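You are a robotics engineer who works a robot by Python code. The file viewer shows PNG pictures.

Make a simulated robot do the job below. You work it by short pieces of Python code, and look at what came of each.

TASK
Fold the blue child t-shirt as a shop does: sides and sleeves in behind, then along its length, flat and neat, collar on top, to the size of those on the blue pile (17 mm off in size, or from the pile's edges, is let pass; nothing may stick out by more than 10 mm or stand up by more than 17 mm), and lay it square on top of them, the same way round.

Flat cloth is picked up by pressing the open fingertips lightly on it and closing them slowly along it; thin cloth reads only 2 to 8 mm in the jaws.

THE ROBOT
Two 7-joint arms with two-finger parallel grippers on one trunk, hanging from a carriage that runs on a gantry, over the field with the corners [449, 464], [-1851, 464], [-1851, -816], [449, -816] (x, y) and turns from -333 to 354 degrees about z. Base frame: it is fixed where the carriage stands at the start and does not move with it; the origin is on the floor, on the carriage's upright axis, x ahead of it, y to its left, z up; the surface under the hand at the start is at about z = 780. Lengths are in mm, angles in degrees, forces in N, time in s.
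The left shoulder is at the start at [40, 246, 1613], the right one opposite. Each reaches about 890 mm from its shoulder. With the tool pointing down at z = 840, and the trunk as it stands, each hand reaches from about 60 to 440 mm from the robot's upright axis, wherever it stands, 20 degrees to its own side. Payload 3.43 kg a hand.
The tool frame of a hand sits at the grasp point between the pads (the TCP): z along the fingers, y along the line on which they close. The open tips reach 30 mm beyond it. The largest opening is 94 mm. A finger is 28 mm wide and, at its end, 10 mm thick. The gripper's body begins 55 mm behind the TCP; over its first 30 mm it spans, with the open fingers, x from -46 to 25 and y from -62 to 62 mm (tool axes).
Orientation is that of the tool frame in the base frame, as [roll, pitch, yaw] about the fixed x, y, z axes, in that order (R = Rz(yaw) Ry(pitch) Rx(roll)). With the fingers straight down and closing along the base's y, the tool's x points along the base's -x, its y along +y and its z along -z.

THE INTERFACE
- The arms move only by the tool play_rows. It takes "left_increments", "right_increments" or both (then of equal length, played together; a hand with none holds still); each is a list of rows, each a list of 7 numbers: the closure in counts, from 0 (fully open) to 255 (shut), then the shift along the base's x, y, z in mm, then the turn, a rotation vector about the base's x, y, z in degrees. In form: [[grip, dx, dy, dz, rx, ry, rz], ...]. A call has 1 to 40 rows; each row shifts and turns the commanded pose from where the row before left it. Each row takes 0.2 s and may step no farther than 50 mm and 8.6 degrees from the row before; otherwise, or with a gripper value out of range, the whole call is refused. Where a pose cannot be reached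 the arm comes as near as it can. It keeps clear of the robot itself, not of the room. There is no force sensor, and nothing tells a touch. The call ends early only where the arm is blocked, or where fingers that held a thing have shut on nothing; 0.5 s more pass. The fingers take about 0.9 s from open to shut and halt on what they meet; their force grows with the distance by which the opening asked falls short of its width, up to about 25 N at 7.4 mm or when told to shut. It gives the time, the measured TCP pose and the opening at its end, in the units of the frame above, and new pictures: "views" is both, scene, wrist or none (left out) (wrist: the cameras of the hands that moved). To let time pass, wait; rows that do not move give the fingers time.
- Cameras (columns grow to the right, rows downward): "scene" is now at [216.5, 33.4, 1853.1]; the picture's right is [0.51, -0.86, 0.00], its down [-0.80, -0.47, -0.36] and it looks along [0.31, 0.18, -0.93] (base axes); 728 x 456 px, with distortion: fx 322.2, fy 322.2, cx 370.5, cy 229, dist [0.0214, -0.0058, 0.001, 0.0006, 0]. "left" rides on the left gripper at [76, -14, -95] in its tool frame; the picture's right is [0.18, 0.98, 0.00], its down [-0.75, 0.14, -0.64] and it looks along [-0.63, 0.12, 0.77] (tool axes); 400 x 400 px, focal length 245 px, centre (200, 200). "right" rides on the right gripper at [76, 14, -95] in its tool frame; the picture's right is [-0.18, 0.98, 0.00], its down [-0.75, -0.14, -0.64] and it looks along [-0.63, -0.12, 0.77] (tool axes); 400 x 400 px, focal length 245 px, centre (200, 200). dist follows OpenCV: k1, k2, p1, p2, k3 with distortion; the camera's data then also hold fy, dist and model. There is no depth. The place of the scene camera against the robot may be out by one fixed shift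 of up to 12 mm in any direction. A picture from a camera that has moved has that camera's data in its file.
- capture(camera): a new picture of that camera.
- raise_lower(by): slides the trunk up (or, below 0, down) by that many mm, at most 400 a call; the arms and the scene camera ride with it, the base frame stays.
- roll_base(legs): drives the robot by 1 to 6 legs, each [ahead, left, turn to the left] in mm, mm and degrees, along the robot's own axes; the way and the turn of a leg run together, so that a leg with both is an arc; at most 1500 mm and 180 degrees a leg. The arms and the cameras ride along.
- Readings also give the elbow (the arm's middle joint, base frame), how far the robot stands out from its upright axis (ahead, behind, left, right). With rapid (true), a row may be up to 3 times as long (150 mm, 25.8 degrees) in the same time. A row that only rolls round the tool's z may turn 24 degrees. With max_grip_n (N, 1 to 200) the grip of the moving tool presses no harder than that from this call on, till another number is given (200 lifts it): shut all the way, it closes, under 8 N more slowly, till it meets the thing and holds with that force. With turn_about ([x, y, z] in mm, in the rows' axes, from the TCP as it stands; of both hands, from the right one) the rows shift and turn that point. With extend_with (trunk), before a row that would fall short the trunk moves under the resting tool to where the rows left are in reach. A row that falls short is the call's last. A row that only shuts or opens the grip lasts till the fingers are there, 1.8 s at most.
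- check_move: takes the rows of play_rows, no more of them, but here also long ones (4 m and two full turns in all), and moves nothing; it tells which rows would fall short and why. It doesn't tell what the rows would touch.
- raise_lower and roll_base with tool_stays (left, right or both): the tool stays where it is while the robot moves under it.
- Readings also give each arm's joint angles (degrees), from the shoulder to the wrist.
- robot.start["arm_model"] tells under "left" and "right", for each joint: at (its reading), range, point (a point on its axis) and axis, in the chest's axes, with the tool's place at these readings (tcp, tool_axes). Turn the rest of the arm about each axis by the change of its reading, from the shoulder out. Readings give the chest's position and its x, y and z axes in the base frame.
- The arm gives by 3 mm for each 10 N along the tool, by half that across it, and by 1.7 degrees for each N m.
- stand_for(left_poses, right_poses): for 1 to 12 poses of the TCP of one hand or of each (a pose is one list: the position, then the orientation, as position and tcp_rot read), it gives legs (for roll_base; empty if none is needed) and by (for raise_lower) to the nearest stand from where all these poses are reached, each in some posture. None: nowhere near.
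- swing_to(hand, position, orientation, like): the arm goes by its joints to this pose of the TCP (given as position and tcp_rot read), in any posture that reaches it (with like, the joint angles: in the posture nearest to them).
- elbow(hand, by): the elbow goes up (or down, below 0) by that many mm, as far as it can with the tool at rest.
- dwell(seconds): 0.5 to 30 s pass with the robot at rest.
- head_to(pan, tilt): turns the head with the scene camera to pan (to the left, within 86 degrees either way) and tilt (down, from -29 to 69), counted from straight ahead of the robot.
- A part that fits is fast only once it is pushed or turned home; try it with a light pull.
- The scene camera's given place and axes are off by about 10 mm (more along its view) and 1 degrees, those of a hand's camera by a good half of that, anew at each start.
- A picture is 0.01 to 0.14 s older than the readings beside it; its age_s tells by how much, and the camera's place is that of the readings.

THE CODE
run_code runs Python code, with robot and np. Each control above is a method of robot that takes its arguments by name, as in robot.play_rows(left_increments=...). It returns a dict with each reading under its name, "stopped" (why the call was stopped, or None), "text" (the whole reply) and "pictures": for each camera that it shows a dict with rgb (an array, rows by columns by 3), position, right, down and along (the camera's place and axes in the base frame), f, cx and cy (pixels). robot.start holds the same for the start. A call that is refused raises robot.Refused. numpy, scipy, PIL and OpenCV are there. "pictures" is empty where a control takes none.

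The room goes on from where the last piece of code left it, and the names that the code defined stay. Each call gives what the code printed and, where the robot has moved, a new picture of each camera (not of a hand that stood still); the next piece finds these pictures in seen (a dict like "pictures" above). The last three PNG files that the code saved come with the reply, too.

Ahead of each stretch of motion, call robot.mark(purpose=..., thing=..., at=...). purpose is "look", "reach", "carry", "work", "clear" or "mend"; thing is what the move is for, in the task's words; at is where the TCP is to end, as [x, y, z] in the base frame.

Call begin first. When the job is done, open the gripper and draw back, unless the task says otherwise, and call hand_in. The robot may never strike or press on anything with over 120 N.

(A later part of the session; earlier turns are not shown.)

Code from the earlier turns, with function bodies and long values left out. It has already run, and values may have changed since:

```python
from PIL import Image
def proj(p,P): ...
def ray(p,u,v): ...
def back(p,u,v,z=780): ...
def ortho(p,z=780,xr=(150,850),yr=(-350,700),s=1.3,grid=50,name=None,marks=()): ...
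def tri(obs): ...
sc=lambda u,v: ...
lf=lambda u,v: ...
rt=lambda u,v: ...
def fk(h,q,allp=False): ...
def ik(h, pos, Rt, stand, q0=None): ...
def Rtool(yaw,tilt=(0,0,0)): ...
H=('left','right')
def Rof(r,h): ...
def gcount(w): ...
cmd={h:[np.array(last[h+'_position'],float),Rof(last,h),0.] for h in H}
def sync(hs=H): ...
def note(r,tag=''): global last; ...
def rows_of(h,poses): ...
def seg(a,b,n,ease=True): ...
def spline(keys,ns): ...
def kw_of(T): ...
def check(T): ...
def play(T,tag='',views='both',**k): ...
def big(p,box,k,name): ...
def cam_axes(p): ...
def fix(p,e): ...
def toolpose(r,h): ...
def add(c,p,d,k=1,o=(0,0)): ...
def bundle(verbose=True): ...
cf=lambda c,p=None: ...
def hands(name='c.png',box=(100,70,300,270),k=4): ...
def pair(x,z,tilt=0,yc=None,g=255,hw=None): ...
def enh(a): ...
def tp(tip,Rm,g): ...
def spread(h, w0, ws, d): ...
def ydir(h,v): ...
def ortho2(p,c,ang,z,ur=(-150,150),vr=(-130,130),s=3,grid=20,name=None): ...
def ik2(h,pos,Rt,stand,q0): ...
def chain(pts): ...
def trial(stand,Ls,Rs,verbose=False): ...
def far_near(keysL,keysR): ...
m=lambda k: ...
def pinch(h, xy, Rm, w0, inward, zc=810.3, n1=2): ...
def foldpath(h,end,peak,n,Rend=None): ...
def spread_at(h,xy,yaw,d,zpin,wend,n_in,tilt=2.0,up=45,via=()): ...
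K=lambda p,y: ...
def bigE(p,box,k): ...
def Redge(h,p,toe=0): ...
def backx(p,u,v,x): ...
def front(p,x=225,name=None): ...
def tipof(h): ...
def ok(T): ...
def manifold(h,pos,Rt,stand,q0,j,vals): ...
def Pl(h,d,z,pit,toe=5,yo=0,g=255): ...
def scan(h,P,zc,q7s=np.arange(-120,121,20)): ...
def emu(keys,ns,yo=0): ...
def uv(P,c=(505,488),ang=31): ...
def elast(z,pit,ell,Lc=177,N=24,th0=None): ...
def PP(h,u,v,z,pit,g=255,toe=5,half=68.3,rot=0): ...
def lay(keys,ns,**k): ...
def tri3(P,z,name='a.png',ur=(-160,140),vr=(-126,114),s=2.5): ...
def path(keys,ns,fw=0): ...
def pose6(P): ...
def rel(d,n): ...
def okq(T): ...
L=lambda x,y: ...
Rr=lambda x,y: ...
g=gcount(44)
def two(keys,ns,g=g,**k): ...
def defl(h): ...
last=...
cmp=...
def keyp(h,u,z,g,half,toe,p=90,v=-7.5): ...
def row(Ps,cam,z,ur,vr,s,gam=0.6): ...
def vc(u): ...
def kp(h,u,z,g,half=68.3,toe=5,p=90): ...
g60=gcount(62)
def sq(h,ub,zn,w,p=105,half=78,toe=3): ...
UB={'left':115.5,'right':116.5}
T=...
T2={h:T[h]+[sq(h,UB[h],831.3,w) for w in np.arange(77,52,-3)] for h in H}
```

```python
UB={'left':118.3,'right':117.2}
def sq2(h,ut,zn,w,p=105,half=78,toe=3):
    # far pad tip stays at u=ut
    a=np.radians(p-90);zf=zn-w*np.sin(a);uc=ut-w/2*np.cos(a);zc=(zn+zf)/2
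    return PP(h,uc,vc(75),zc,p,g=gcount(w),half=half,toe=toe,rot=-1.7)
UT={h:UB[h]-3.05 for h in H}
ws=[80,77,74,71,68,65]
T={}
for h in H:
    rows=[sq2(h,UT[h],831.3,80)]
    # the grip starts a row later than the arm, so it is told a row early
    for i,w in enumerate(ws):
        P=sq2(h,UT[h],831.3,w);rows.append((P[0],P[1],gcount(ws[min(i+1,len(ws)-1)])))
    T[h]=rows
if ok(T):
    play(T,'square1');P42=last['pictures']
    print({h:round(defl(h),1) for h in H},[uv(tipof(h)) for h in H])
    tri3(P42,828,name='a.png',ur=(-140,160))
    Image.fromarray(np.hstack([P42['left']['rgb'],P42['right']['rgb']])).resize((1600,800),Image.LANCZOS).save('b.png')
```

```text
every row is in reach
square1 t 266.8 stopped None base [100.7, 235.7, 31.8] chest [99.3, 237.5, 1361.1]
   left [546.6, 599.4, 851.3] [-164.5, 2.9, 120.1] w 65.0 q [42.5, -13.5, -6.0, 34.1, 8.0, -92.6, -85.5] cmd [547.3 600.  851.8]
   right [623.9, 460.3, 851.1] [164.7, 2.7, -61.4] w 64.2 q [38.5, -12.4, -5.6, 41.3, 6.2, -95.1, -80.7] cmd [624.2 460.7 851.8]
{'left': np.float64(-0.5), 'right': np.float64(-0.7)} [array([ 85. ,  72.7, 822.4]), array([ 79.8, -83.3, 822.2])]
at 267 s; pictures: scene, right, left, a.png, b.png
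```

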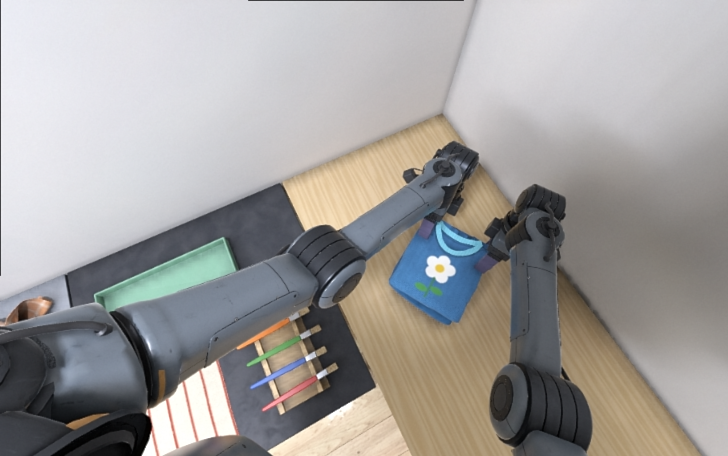

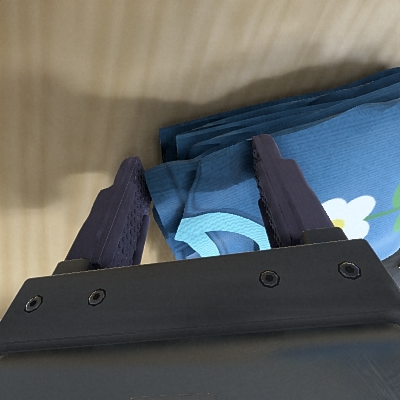

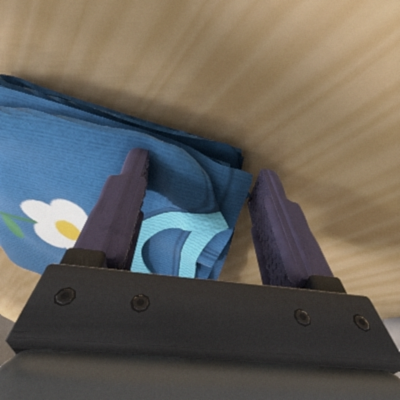

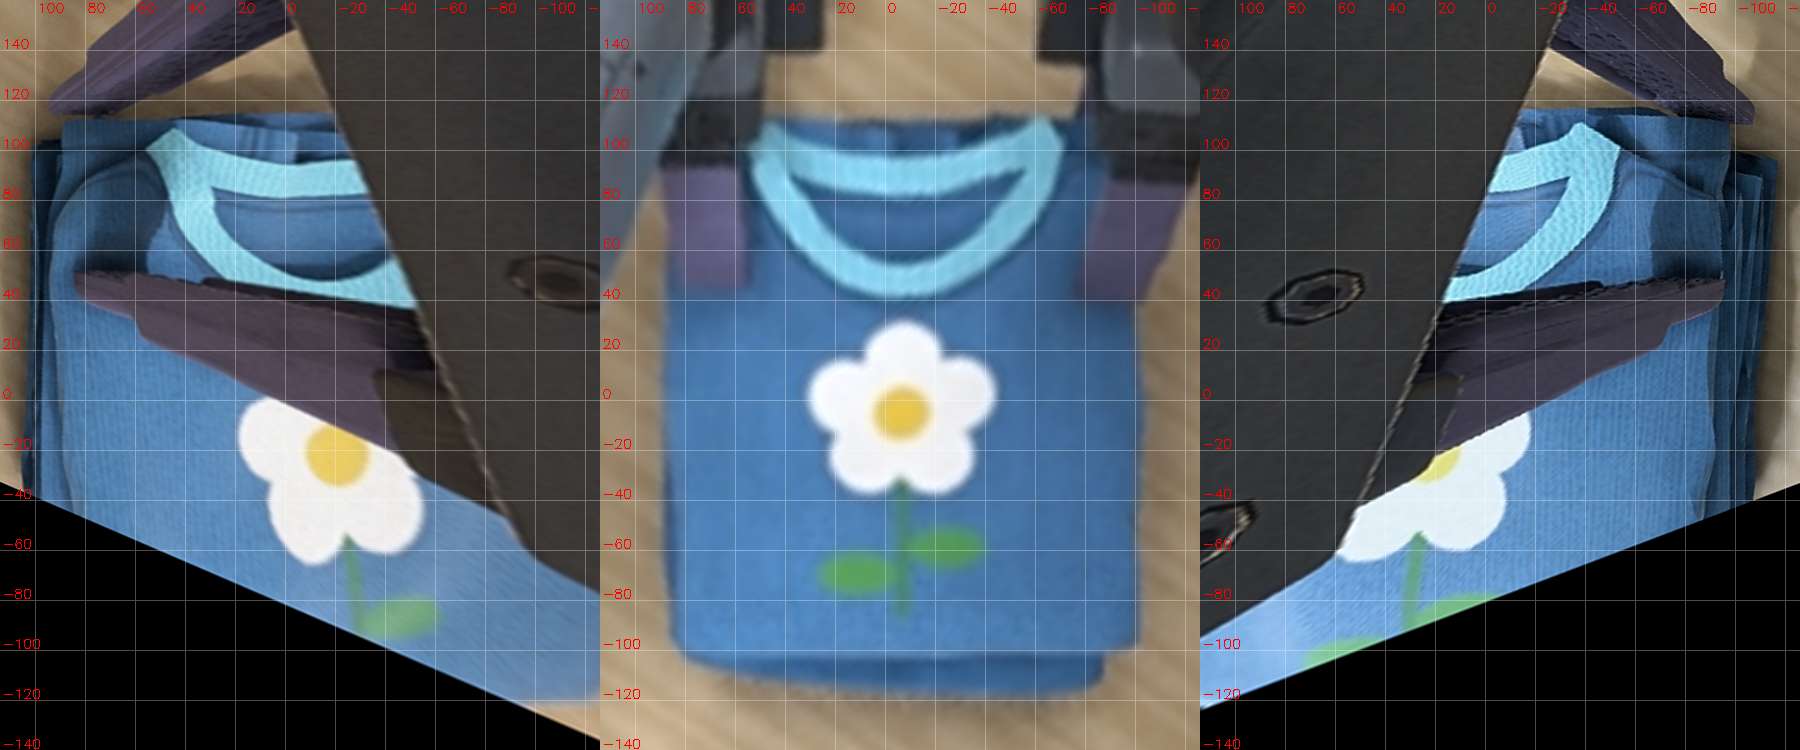

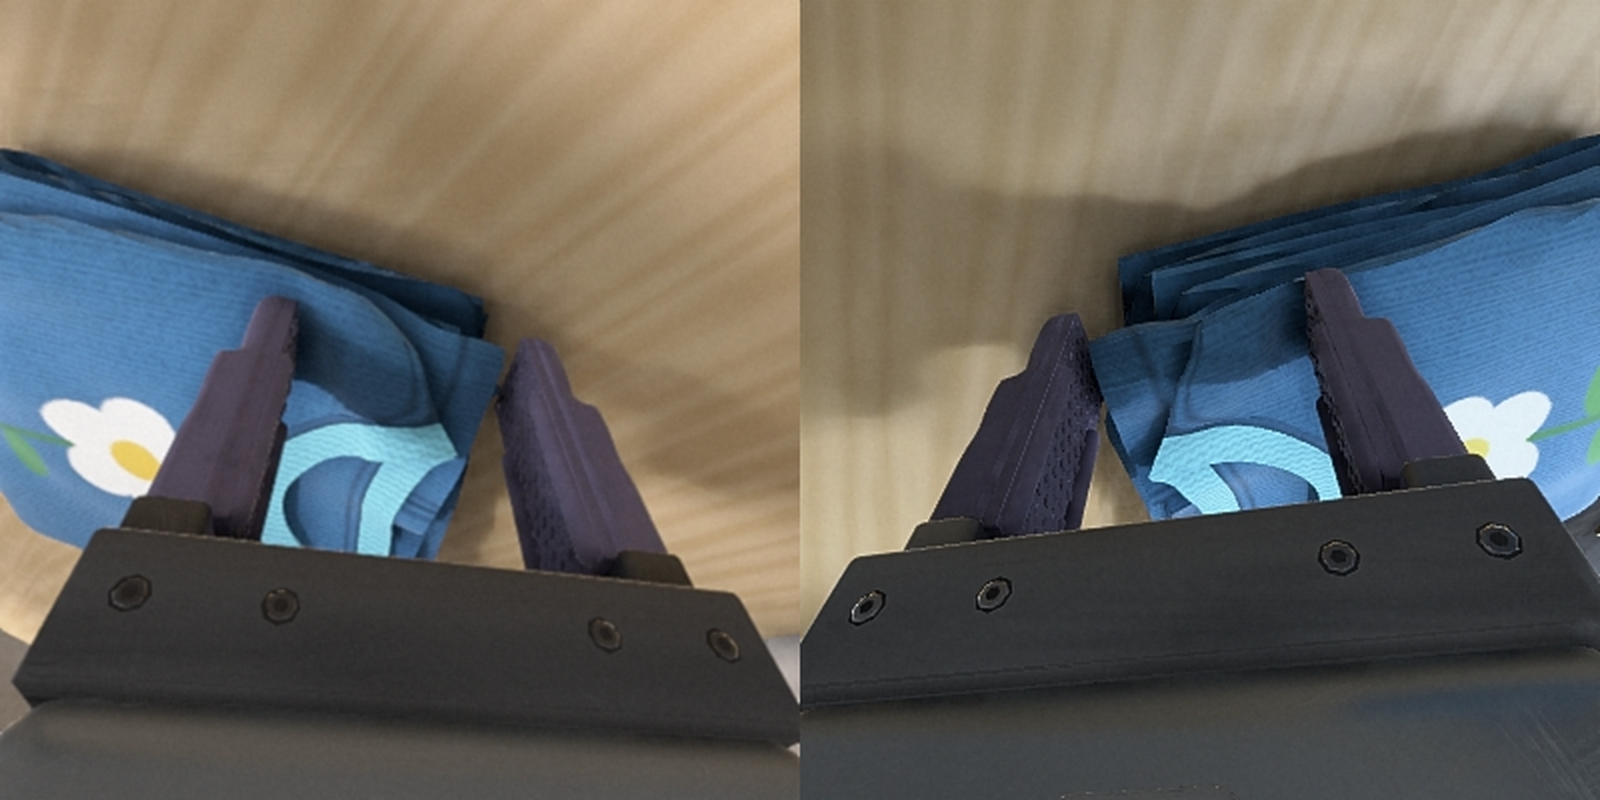

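```python
UT={'left':114.5,'right':114.0}
ws=[62,59,56,53,50]
T={h:[sq2(h,UT[h],829.5,65),sq2(h,UT[h],828.2,65),sq2(h,UT[h],828.2,65)]+[sq2(h,UT[h],828.2,w) for w in ws] for h in H}
if ok(T):
    play(T,'square2');P43=last['pictures']
    print({h:round(defl(h),1) for h in H},[uv(tipof(h)) for h in H])
    tri3(P43,828,name='a.png',ur=(-140,160))
    Image.fromarray(np.hstack([P43['left']['rgb'],P43['right']['rgb']])).resize((1600,800),Image.LANCZOS).save('b.png')
```

```text
every row is in reach
square2 t 270.5 stopped None base [100.7, 235.7, 31.8] chest [99.4, 237.5, 1361.1]
   left [551.8, 602.6, 851.3] [-164.3, 2.8, 119.9] w 49.9 q [45.5, -13.7, -5.0, 29.0, 7.2, -90.6, -85.1] cmd [552.9 603.4 850.7]
   right [629.2, 463.2, 851.2] [164.6, 2.9, -61.3] w 49.8 q [40.5, -12.5, -4.6, 38.0, 5.6, -93.8, -80.7] cmd [630.3 464.4 850.7]
{'left': np.float64(0.6), 'right': np.float64(0.5)} [array([ 91. ,  72.9, 822.5]), array([ 85.8, -83.4, 822.3])]
at 271 s; pictures: scene, right, left, a.png, b.png
```

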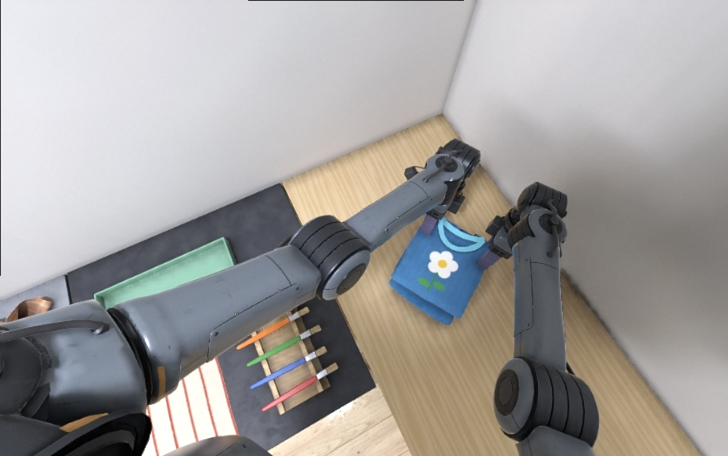

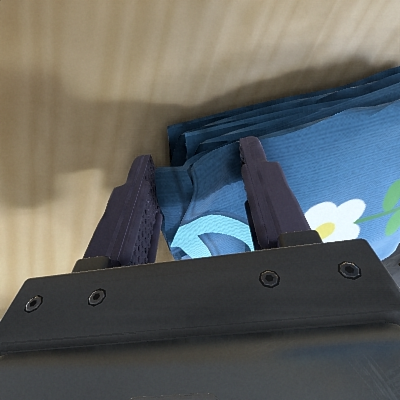

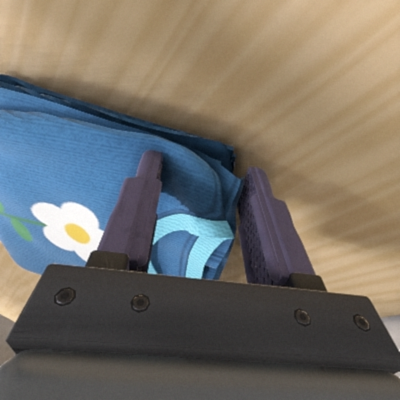

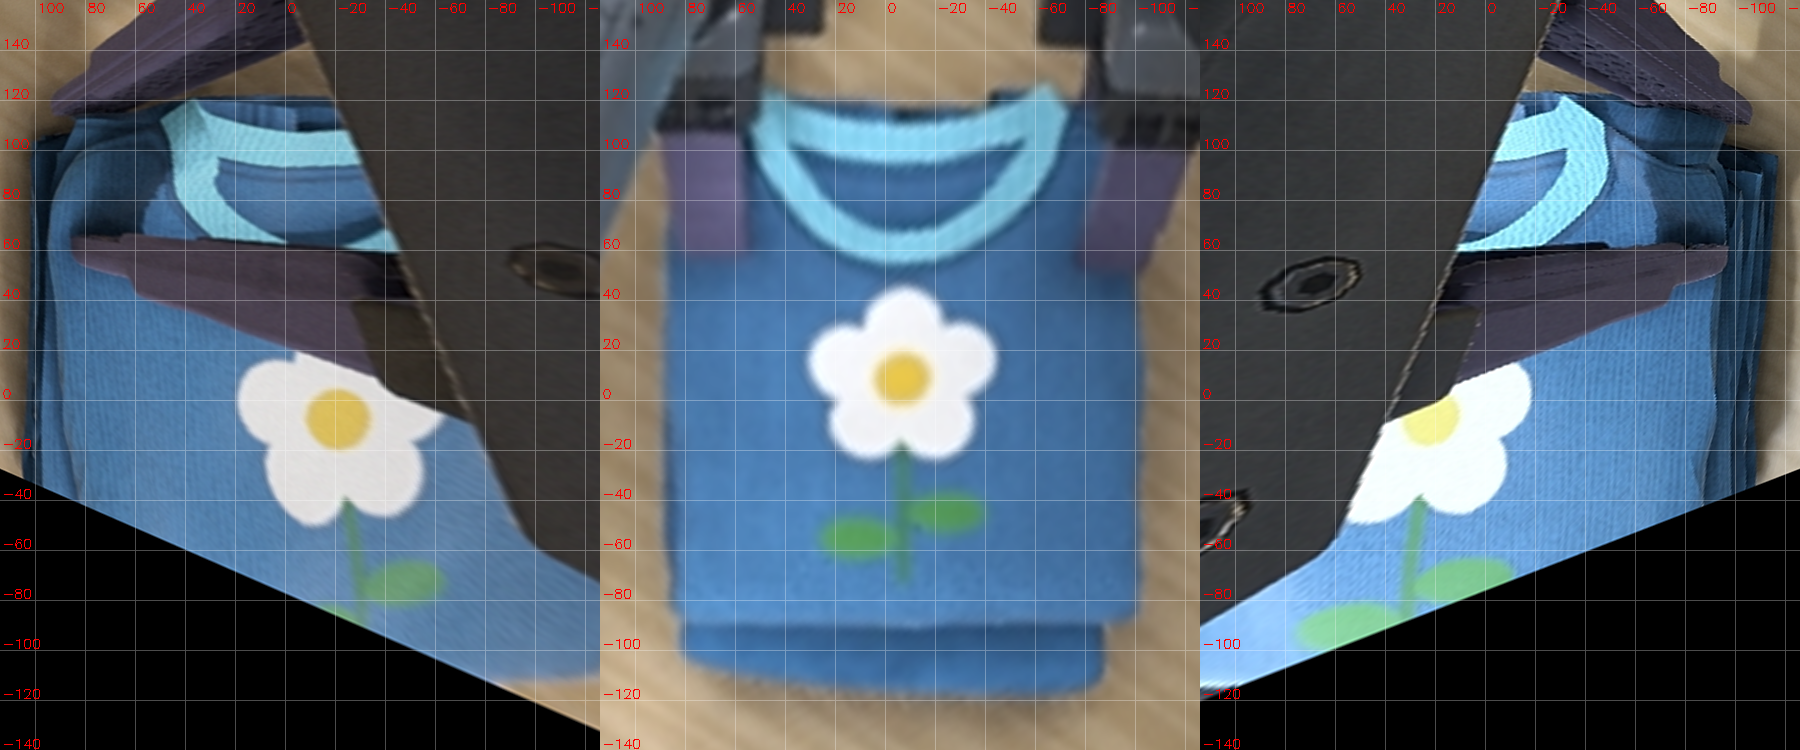

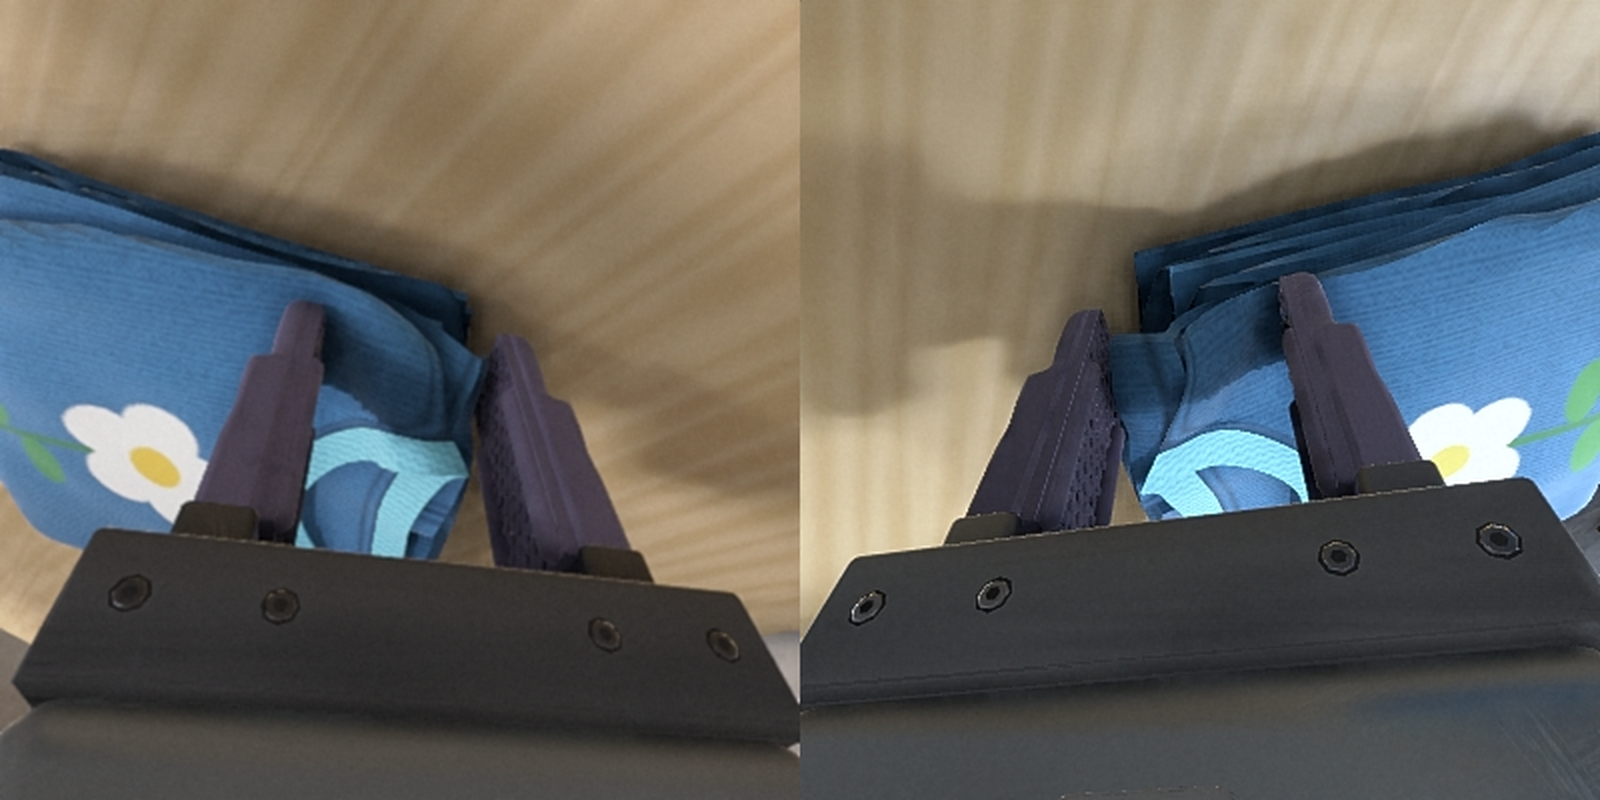

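```python
ws=[47,44,41]
T={h:[sq2(h,UT[h],828.5,w) for w in ws] for h in H}
if ok(T):
    play(T,'square3');P44=last['pictures']
    print({h:round(defl(h),1) for h in H},[uv(tipof(h)) for h in H])
    tri3(P44,828,name='a.png',ur=(-140,160))
    Image.fromarray(np.hstack([P44['left']['rgb'],P44['right']['rgb']])).resize((1600,800),Image.LANCZOS).save('b.png')
```

```text
every row is in reach
square3 t 271.9 stopped None base [100.7, 235.7, 31.8] chest [99.3, 237.5, 1361.1]
   left [555.6, 605.1, 852.6] [-164.5, 3.1, 119.8] w 39.7 q [47.1, -13.7, -4.2, 26.6, 6.7, -89.4, -85.0] cmd [556.6 605.6 852.1]
   right [633.0, 465.6, 852.5] [164.7, 2.9, -61.6] w 40.2 q [41.8, -12.5, -4.2, 36.0, 5.5, -93.0, -80.5] cmd [634.  466.6 852.1]
{'left': np.float64(0.5), 'right': np.float64(0.4)} [array([ 95.6,  72.9, 823.7]), array([ 90.3, -83.3, 823.6])]
at 272 s; pictures: scene, right, left, a.png, b.png
```

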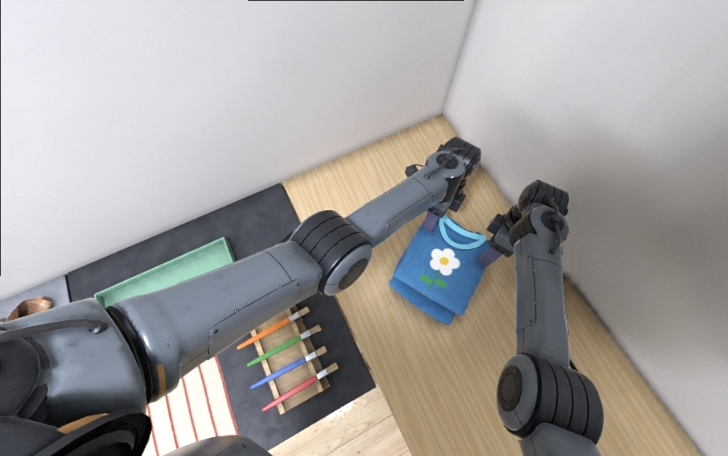

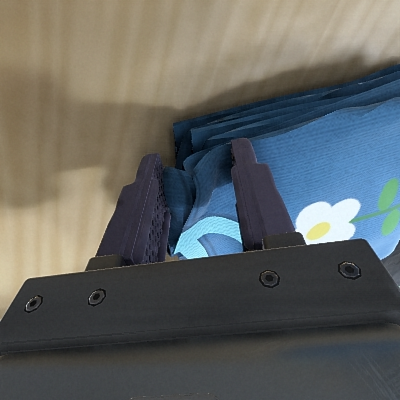

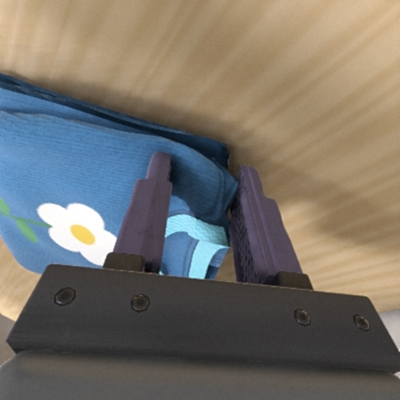

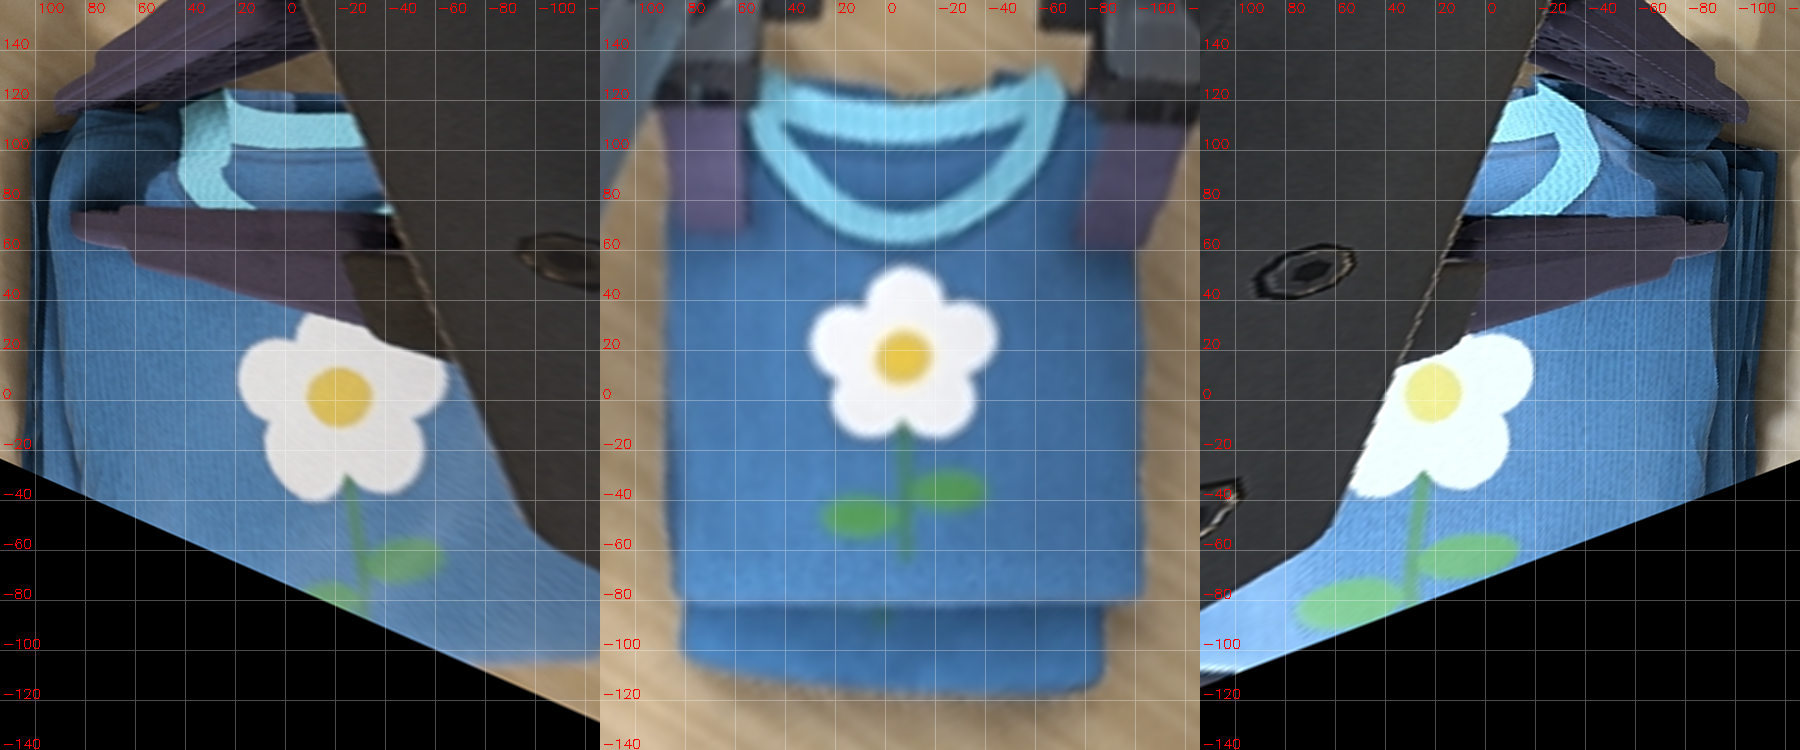

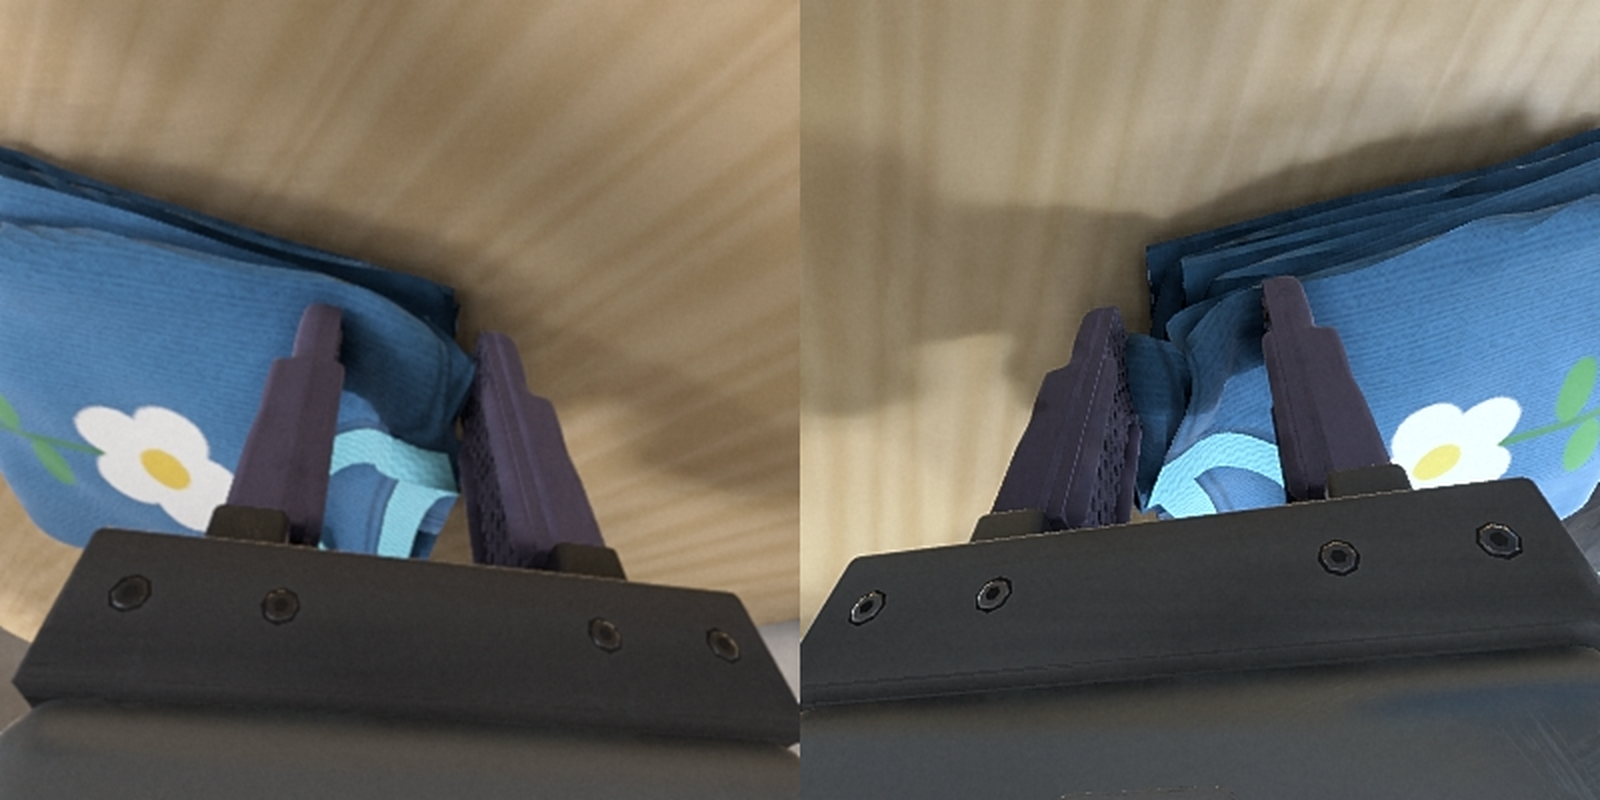

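```python
robot.mark(purpose='mend',thing='folded blue t-shirt: pull it back by its fold',at=[420,440,890])
g34=gcount(36)
T={}
for h in H:
    rows=[sq2(h,UT[h]+3,830,44),sq2(h,UT[h]+6,832,47),sq2(h,UT[h]+9,836,50)]
    rows+=spline([rows[-1],sq2(h,UT[h]+14,872,52,p=102),kp(h,50,905,gcount(46),73,3.5,92),kp(h,-50,895,g34,70,4,78),kp(h,-88,868,g34,70,4,70)],[3,3,4,3])
    T[h]=rows
if ok(T):
    play(T,'to fold 3');P45=last['pictures']
    print({h:round(defl(h),1) for h in H},[uv(tipof(h)) for h in H])
    tri3(P45,820,name='a.png',ur=(-140,160))
    Image.fromarray(np.hstack([P45['left']['rgb'],P45['right']['rgb']])).resize((1600,800),Image.LANCZOS).save('b.png')
```

```text
every row is in reach
to fold 3 t 275.9 stopped None base [100.7, 235.8, 31.8] chest [99.6, 237.9, 1361.6]
   left [384.7, 500.5, 896.2] [160.3, 3.8, 118.0] w 35.2 q [-5.0, 13.5, -39.8, 114.7, 22.1, -84.0, -72.9] cmd [385.4 500.4 896.1]
   right [455.3, 373.6, 895.5] [-160.0, 3.8, -59.6] w 35.0 q [-2.0, 17.6, -44.5, 115.1, 17.4, -84.9, -58.0] cmd [456.  374.7 896.1]
{'left': np.float64(0.1), 'right': np.float64(-0.6)} [array([-86.7,  70.3, 868. ]), array([-91.2, -70.7, 867.4])]
at 276 s; pictures: scene, right, left, a.png, b.png
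```

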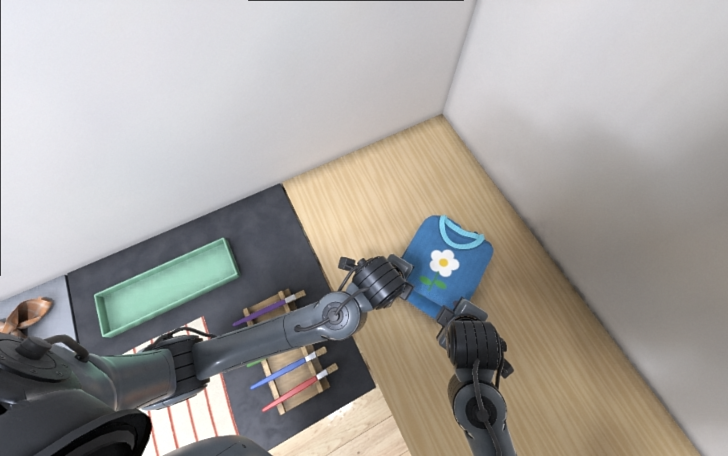

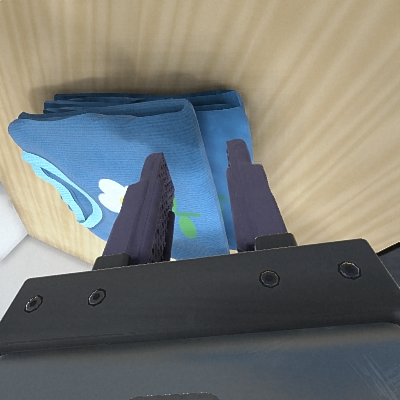

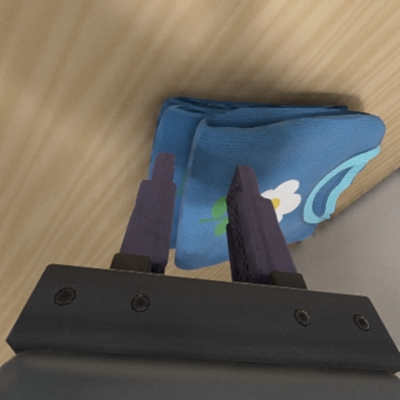

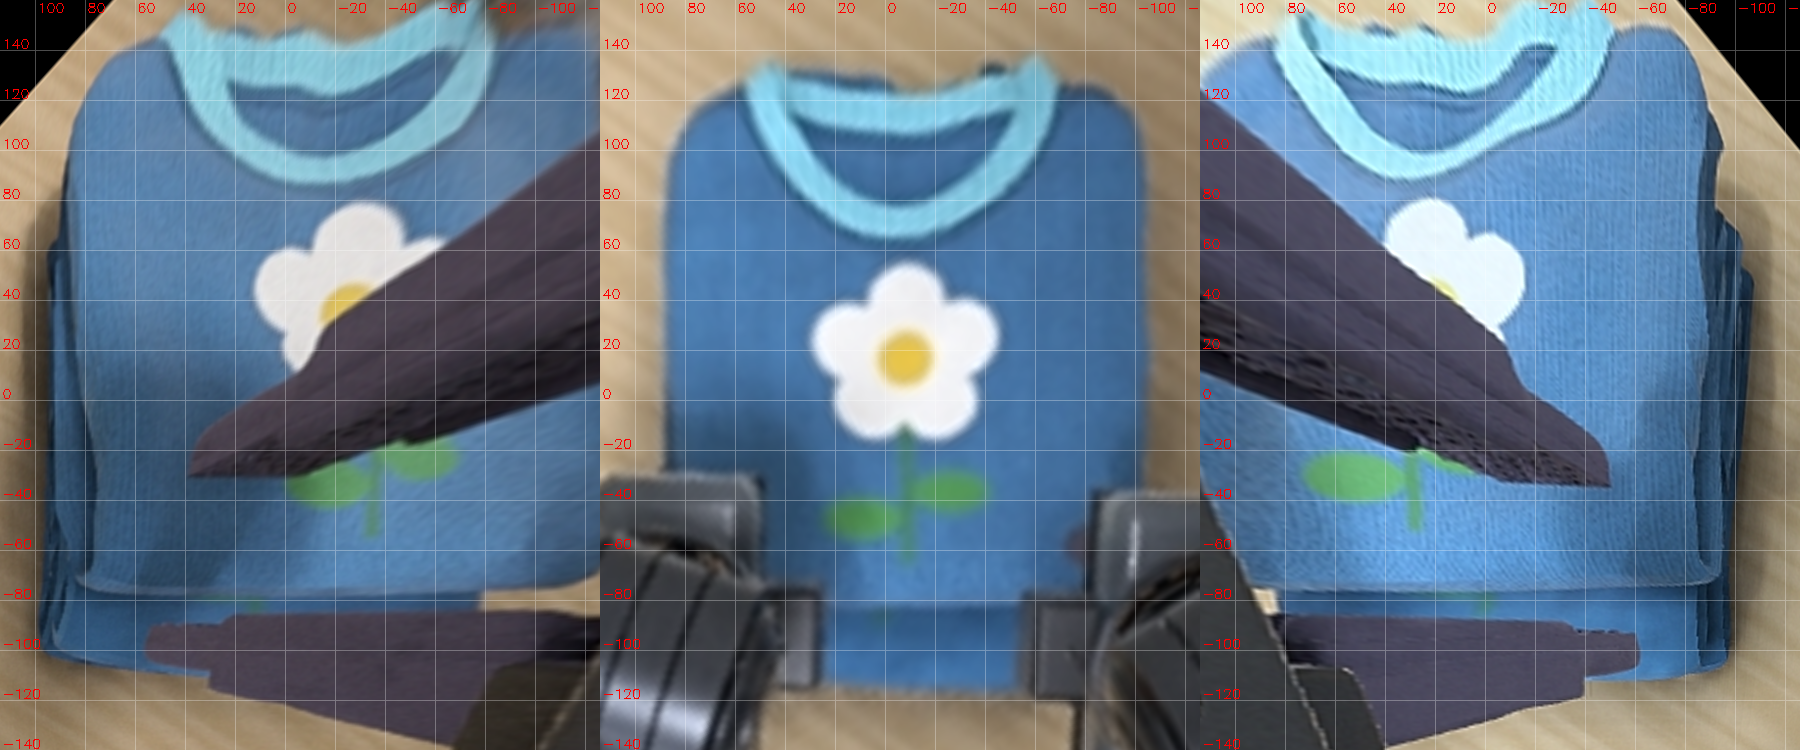

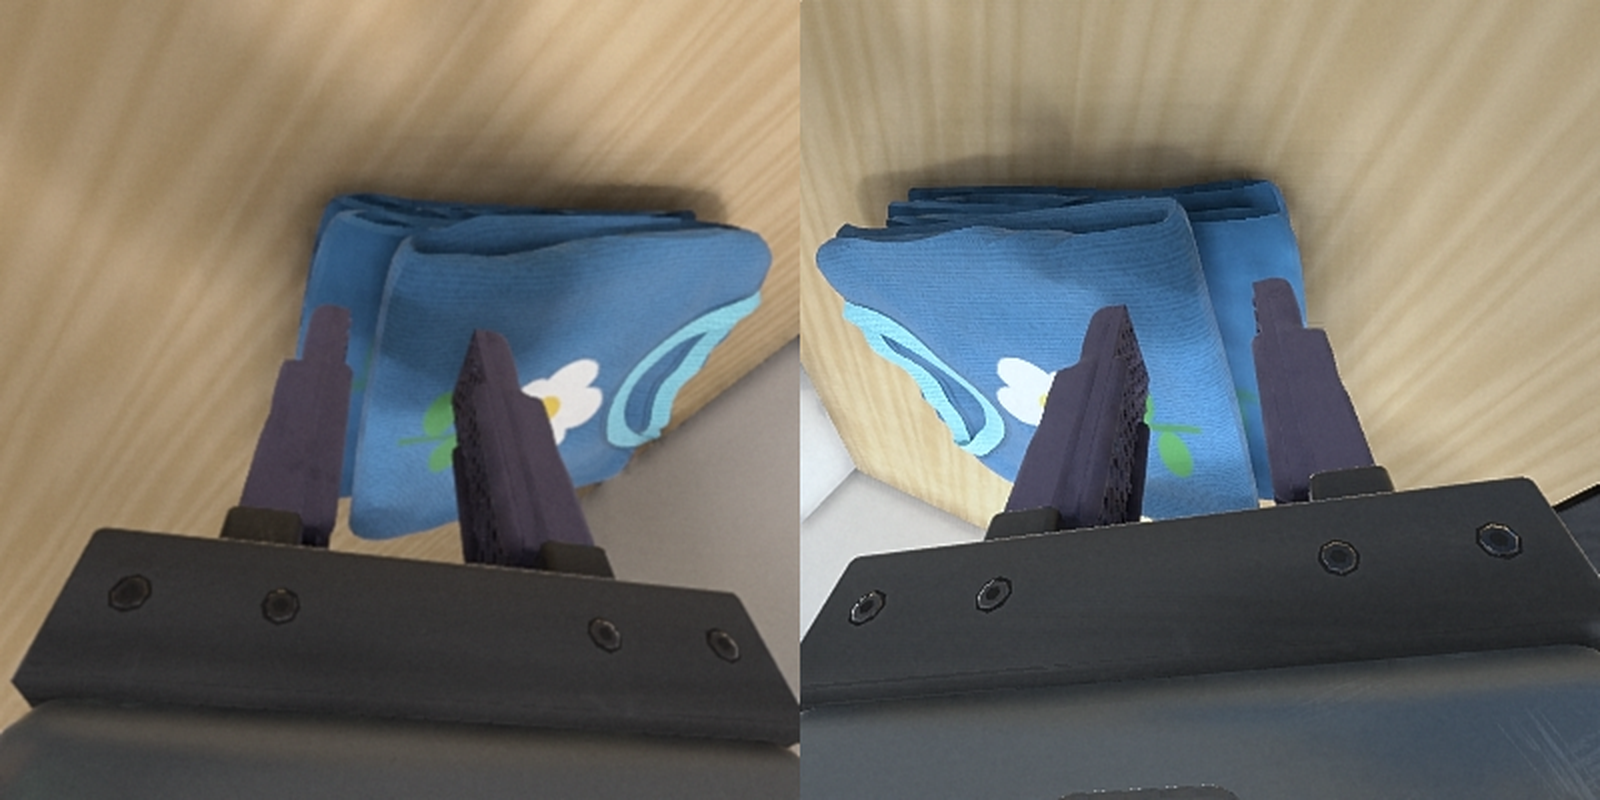

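```python
def sc_(h,w,uf=-58,zf=831.3,zn=823.6,gw=None,dz=0,v=-1.5,rot=0.3,half=68.5,toe=3.5):
    p=max(68,90-np.degrees(np.arcsin((zf-zn)/(w+10))));a=np.radians(90-p)
    uc=uf-w/2*np.cos(a);zc=zf-w/2*np.sin(a)
    return PP(h,uc,v,zc+dz,p,g=gcount(w) if gw is None else gw,half=half,toe=toe,rot=rot)
TA={h:spline([tuple(cmd[h]),sc_(h,35,dz=16),sc_(h,35)],[4,3]) for h in H}
TB={h:[sc_(h,w) for w in (32,29,26,23,20,17,14)]+[sc_(h,11,gw=255),sc_(h,10,gw=255)] for h in H}
print(ok({h:TA[h]+TB[h]+[sc_(h,10,gw=255,dz=5,uf=-75),sc_(h,10,gw=255,dz=5,uf=-95,rot=-3,v=4)] for h in H}))
if ok(TA):
    robot.mark(purpose='mend',thing='folded blue t-shirt: pull it back by its fold',at=[437,445,858])
    play(TA,'at fold');P46=last['pictures']
    print({h:round(defl(h),1) for h in H},[uv(tipof(h)) for h in H])
    Image.fromarray(np.hstack([P46['left']['rgb'],P46['right']['rgb']])).resize((1600,800),Image.LANCZOS).save('b.png')
```

```text
every row is in reach
True
every row is in reach
at fold t 277.7 stopped None base [100.7, 235.7, 31.8] chest [99.7, 237.6, 1361.7]
   left [399.4, 504.6, 858.2] [170.0, 3.4, 120.5] w 35.2 q [-3.1, 4.2, -32.4, 103.5, 18.9, -88.3, -77.0] cmd [400.4 505.4 857.8]
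   right [473.8, 384.7, 858.2] [-170.1, 3.4, -58.1] w 35.0 q [-3.5, 4.1, -30.6, 103.7, 10.7, -88.3, -69.8] cmd [473.4 385.2 857.8]
{'left': np.float64(0.4), 'right': np.float64(0.4)} [array([-76.8,  66.8, 828.7]), array([-74.8, -70.6, 828.7])]
at 278 s; pictures: scene, right, left, b.png
```

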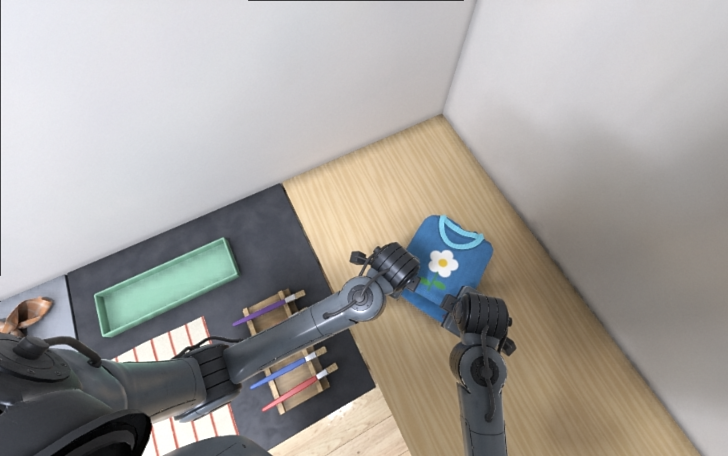

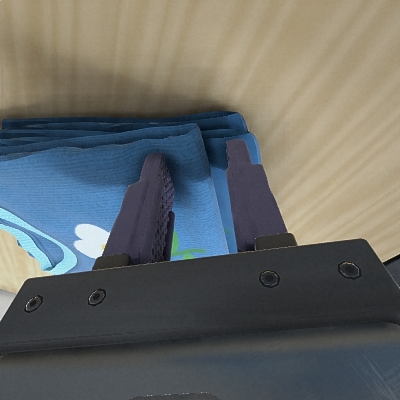

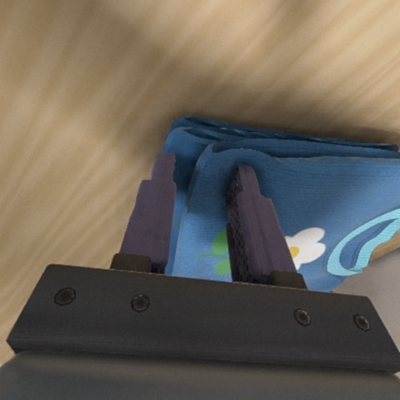

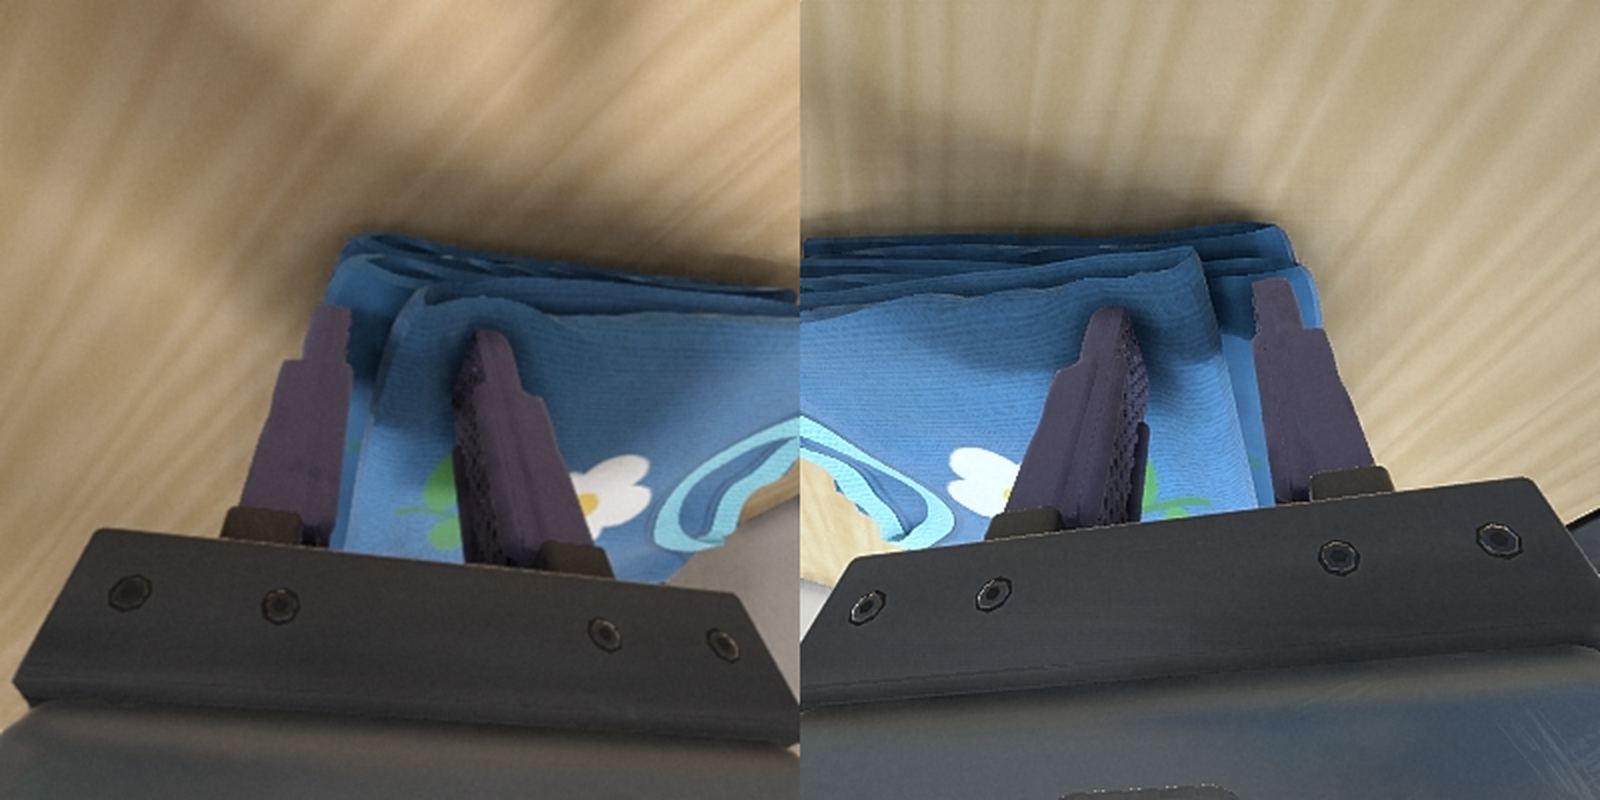

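```python
TB={h:[sc_(h,w) for w in (32,29,26,23,20,17,14)]+[sc_(h,11,gw=255),sc_(h,10,gw=255),sc_(h,10,gw=255)] for h in H}
if ok(TB):
    play(TB,'pinch fold');P47=last['pictures']
    print({h:round(defl(h),1) for h in H},[uv(tipof(h)) for h in H])
    cmp(P45,P47,828)
    hands('b.png',box=(100,90,300,290),k=4)
```

```text
every row is in reach
pinch fold t 279.9 stopped None base [100.7, 235.7, 31.8] chest [99.3, 237.4, 1361.7]
   left [404.3, 506.7, 858.8] [158.3, 3.3, 119.9] w 7.0 q [-4.1, 10.2, -39.8, 106.1, 26.6, -76.1, -76.6] cmd [406.  508.7 857.2]
   right [478.1, 387.0, 857.8] [-157.9, 3.1, -57.1] w 7.2 q [-2.8, 13.2, -40.8, 106.5, 18.1, -76.3, -65.8] cmd [479.  388.5 857.2]
{'left': np.float64(1.6), 'right': np.float64(0.6)} [array([-65.6,  66.1, 831. ]), array([-63.8, -70.8, 830. ])]
at 280 s; pictures: scene, right, left, a.png, b.png
```

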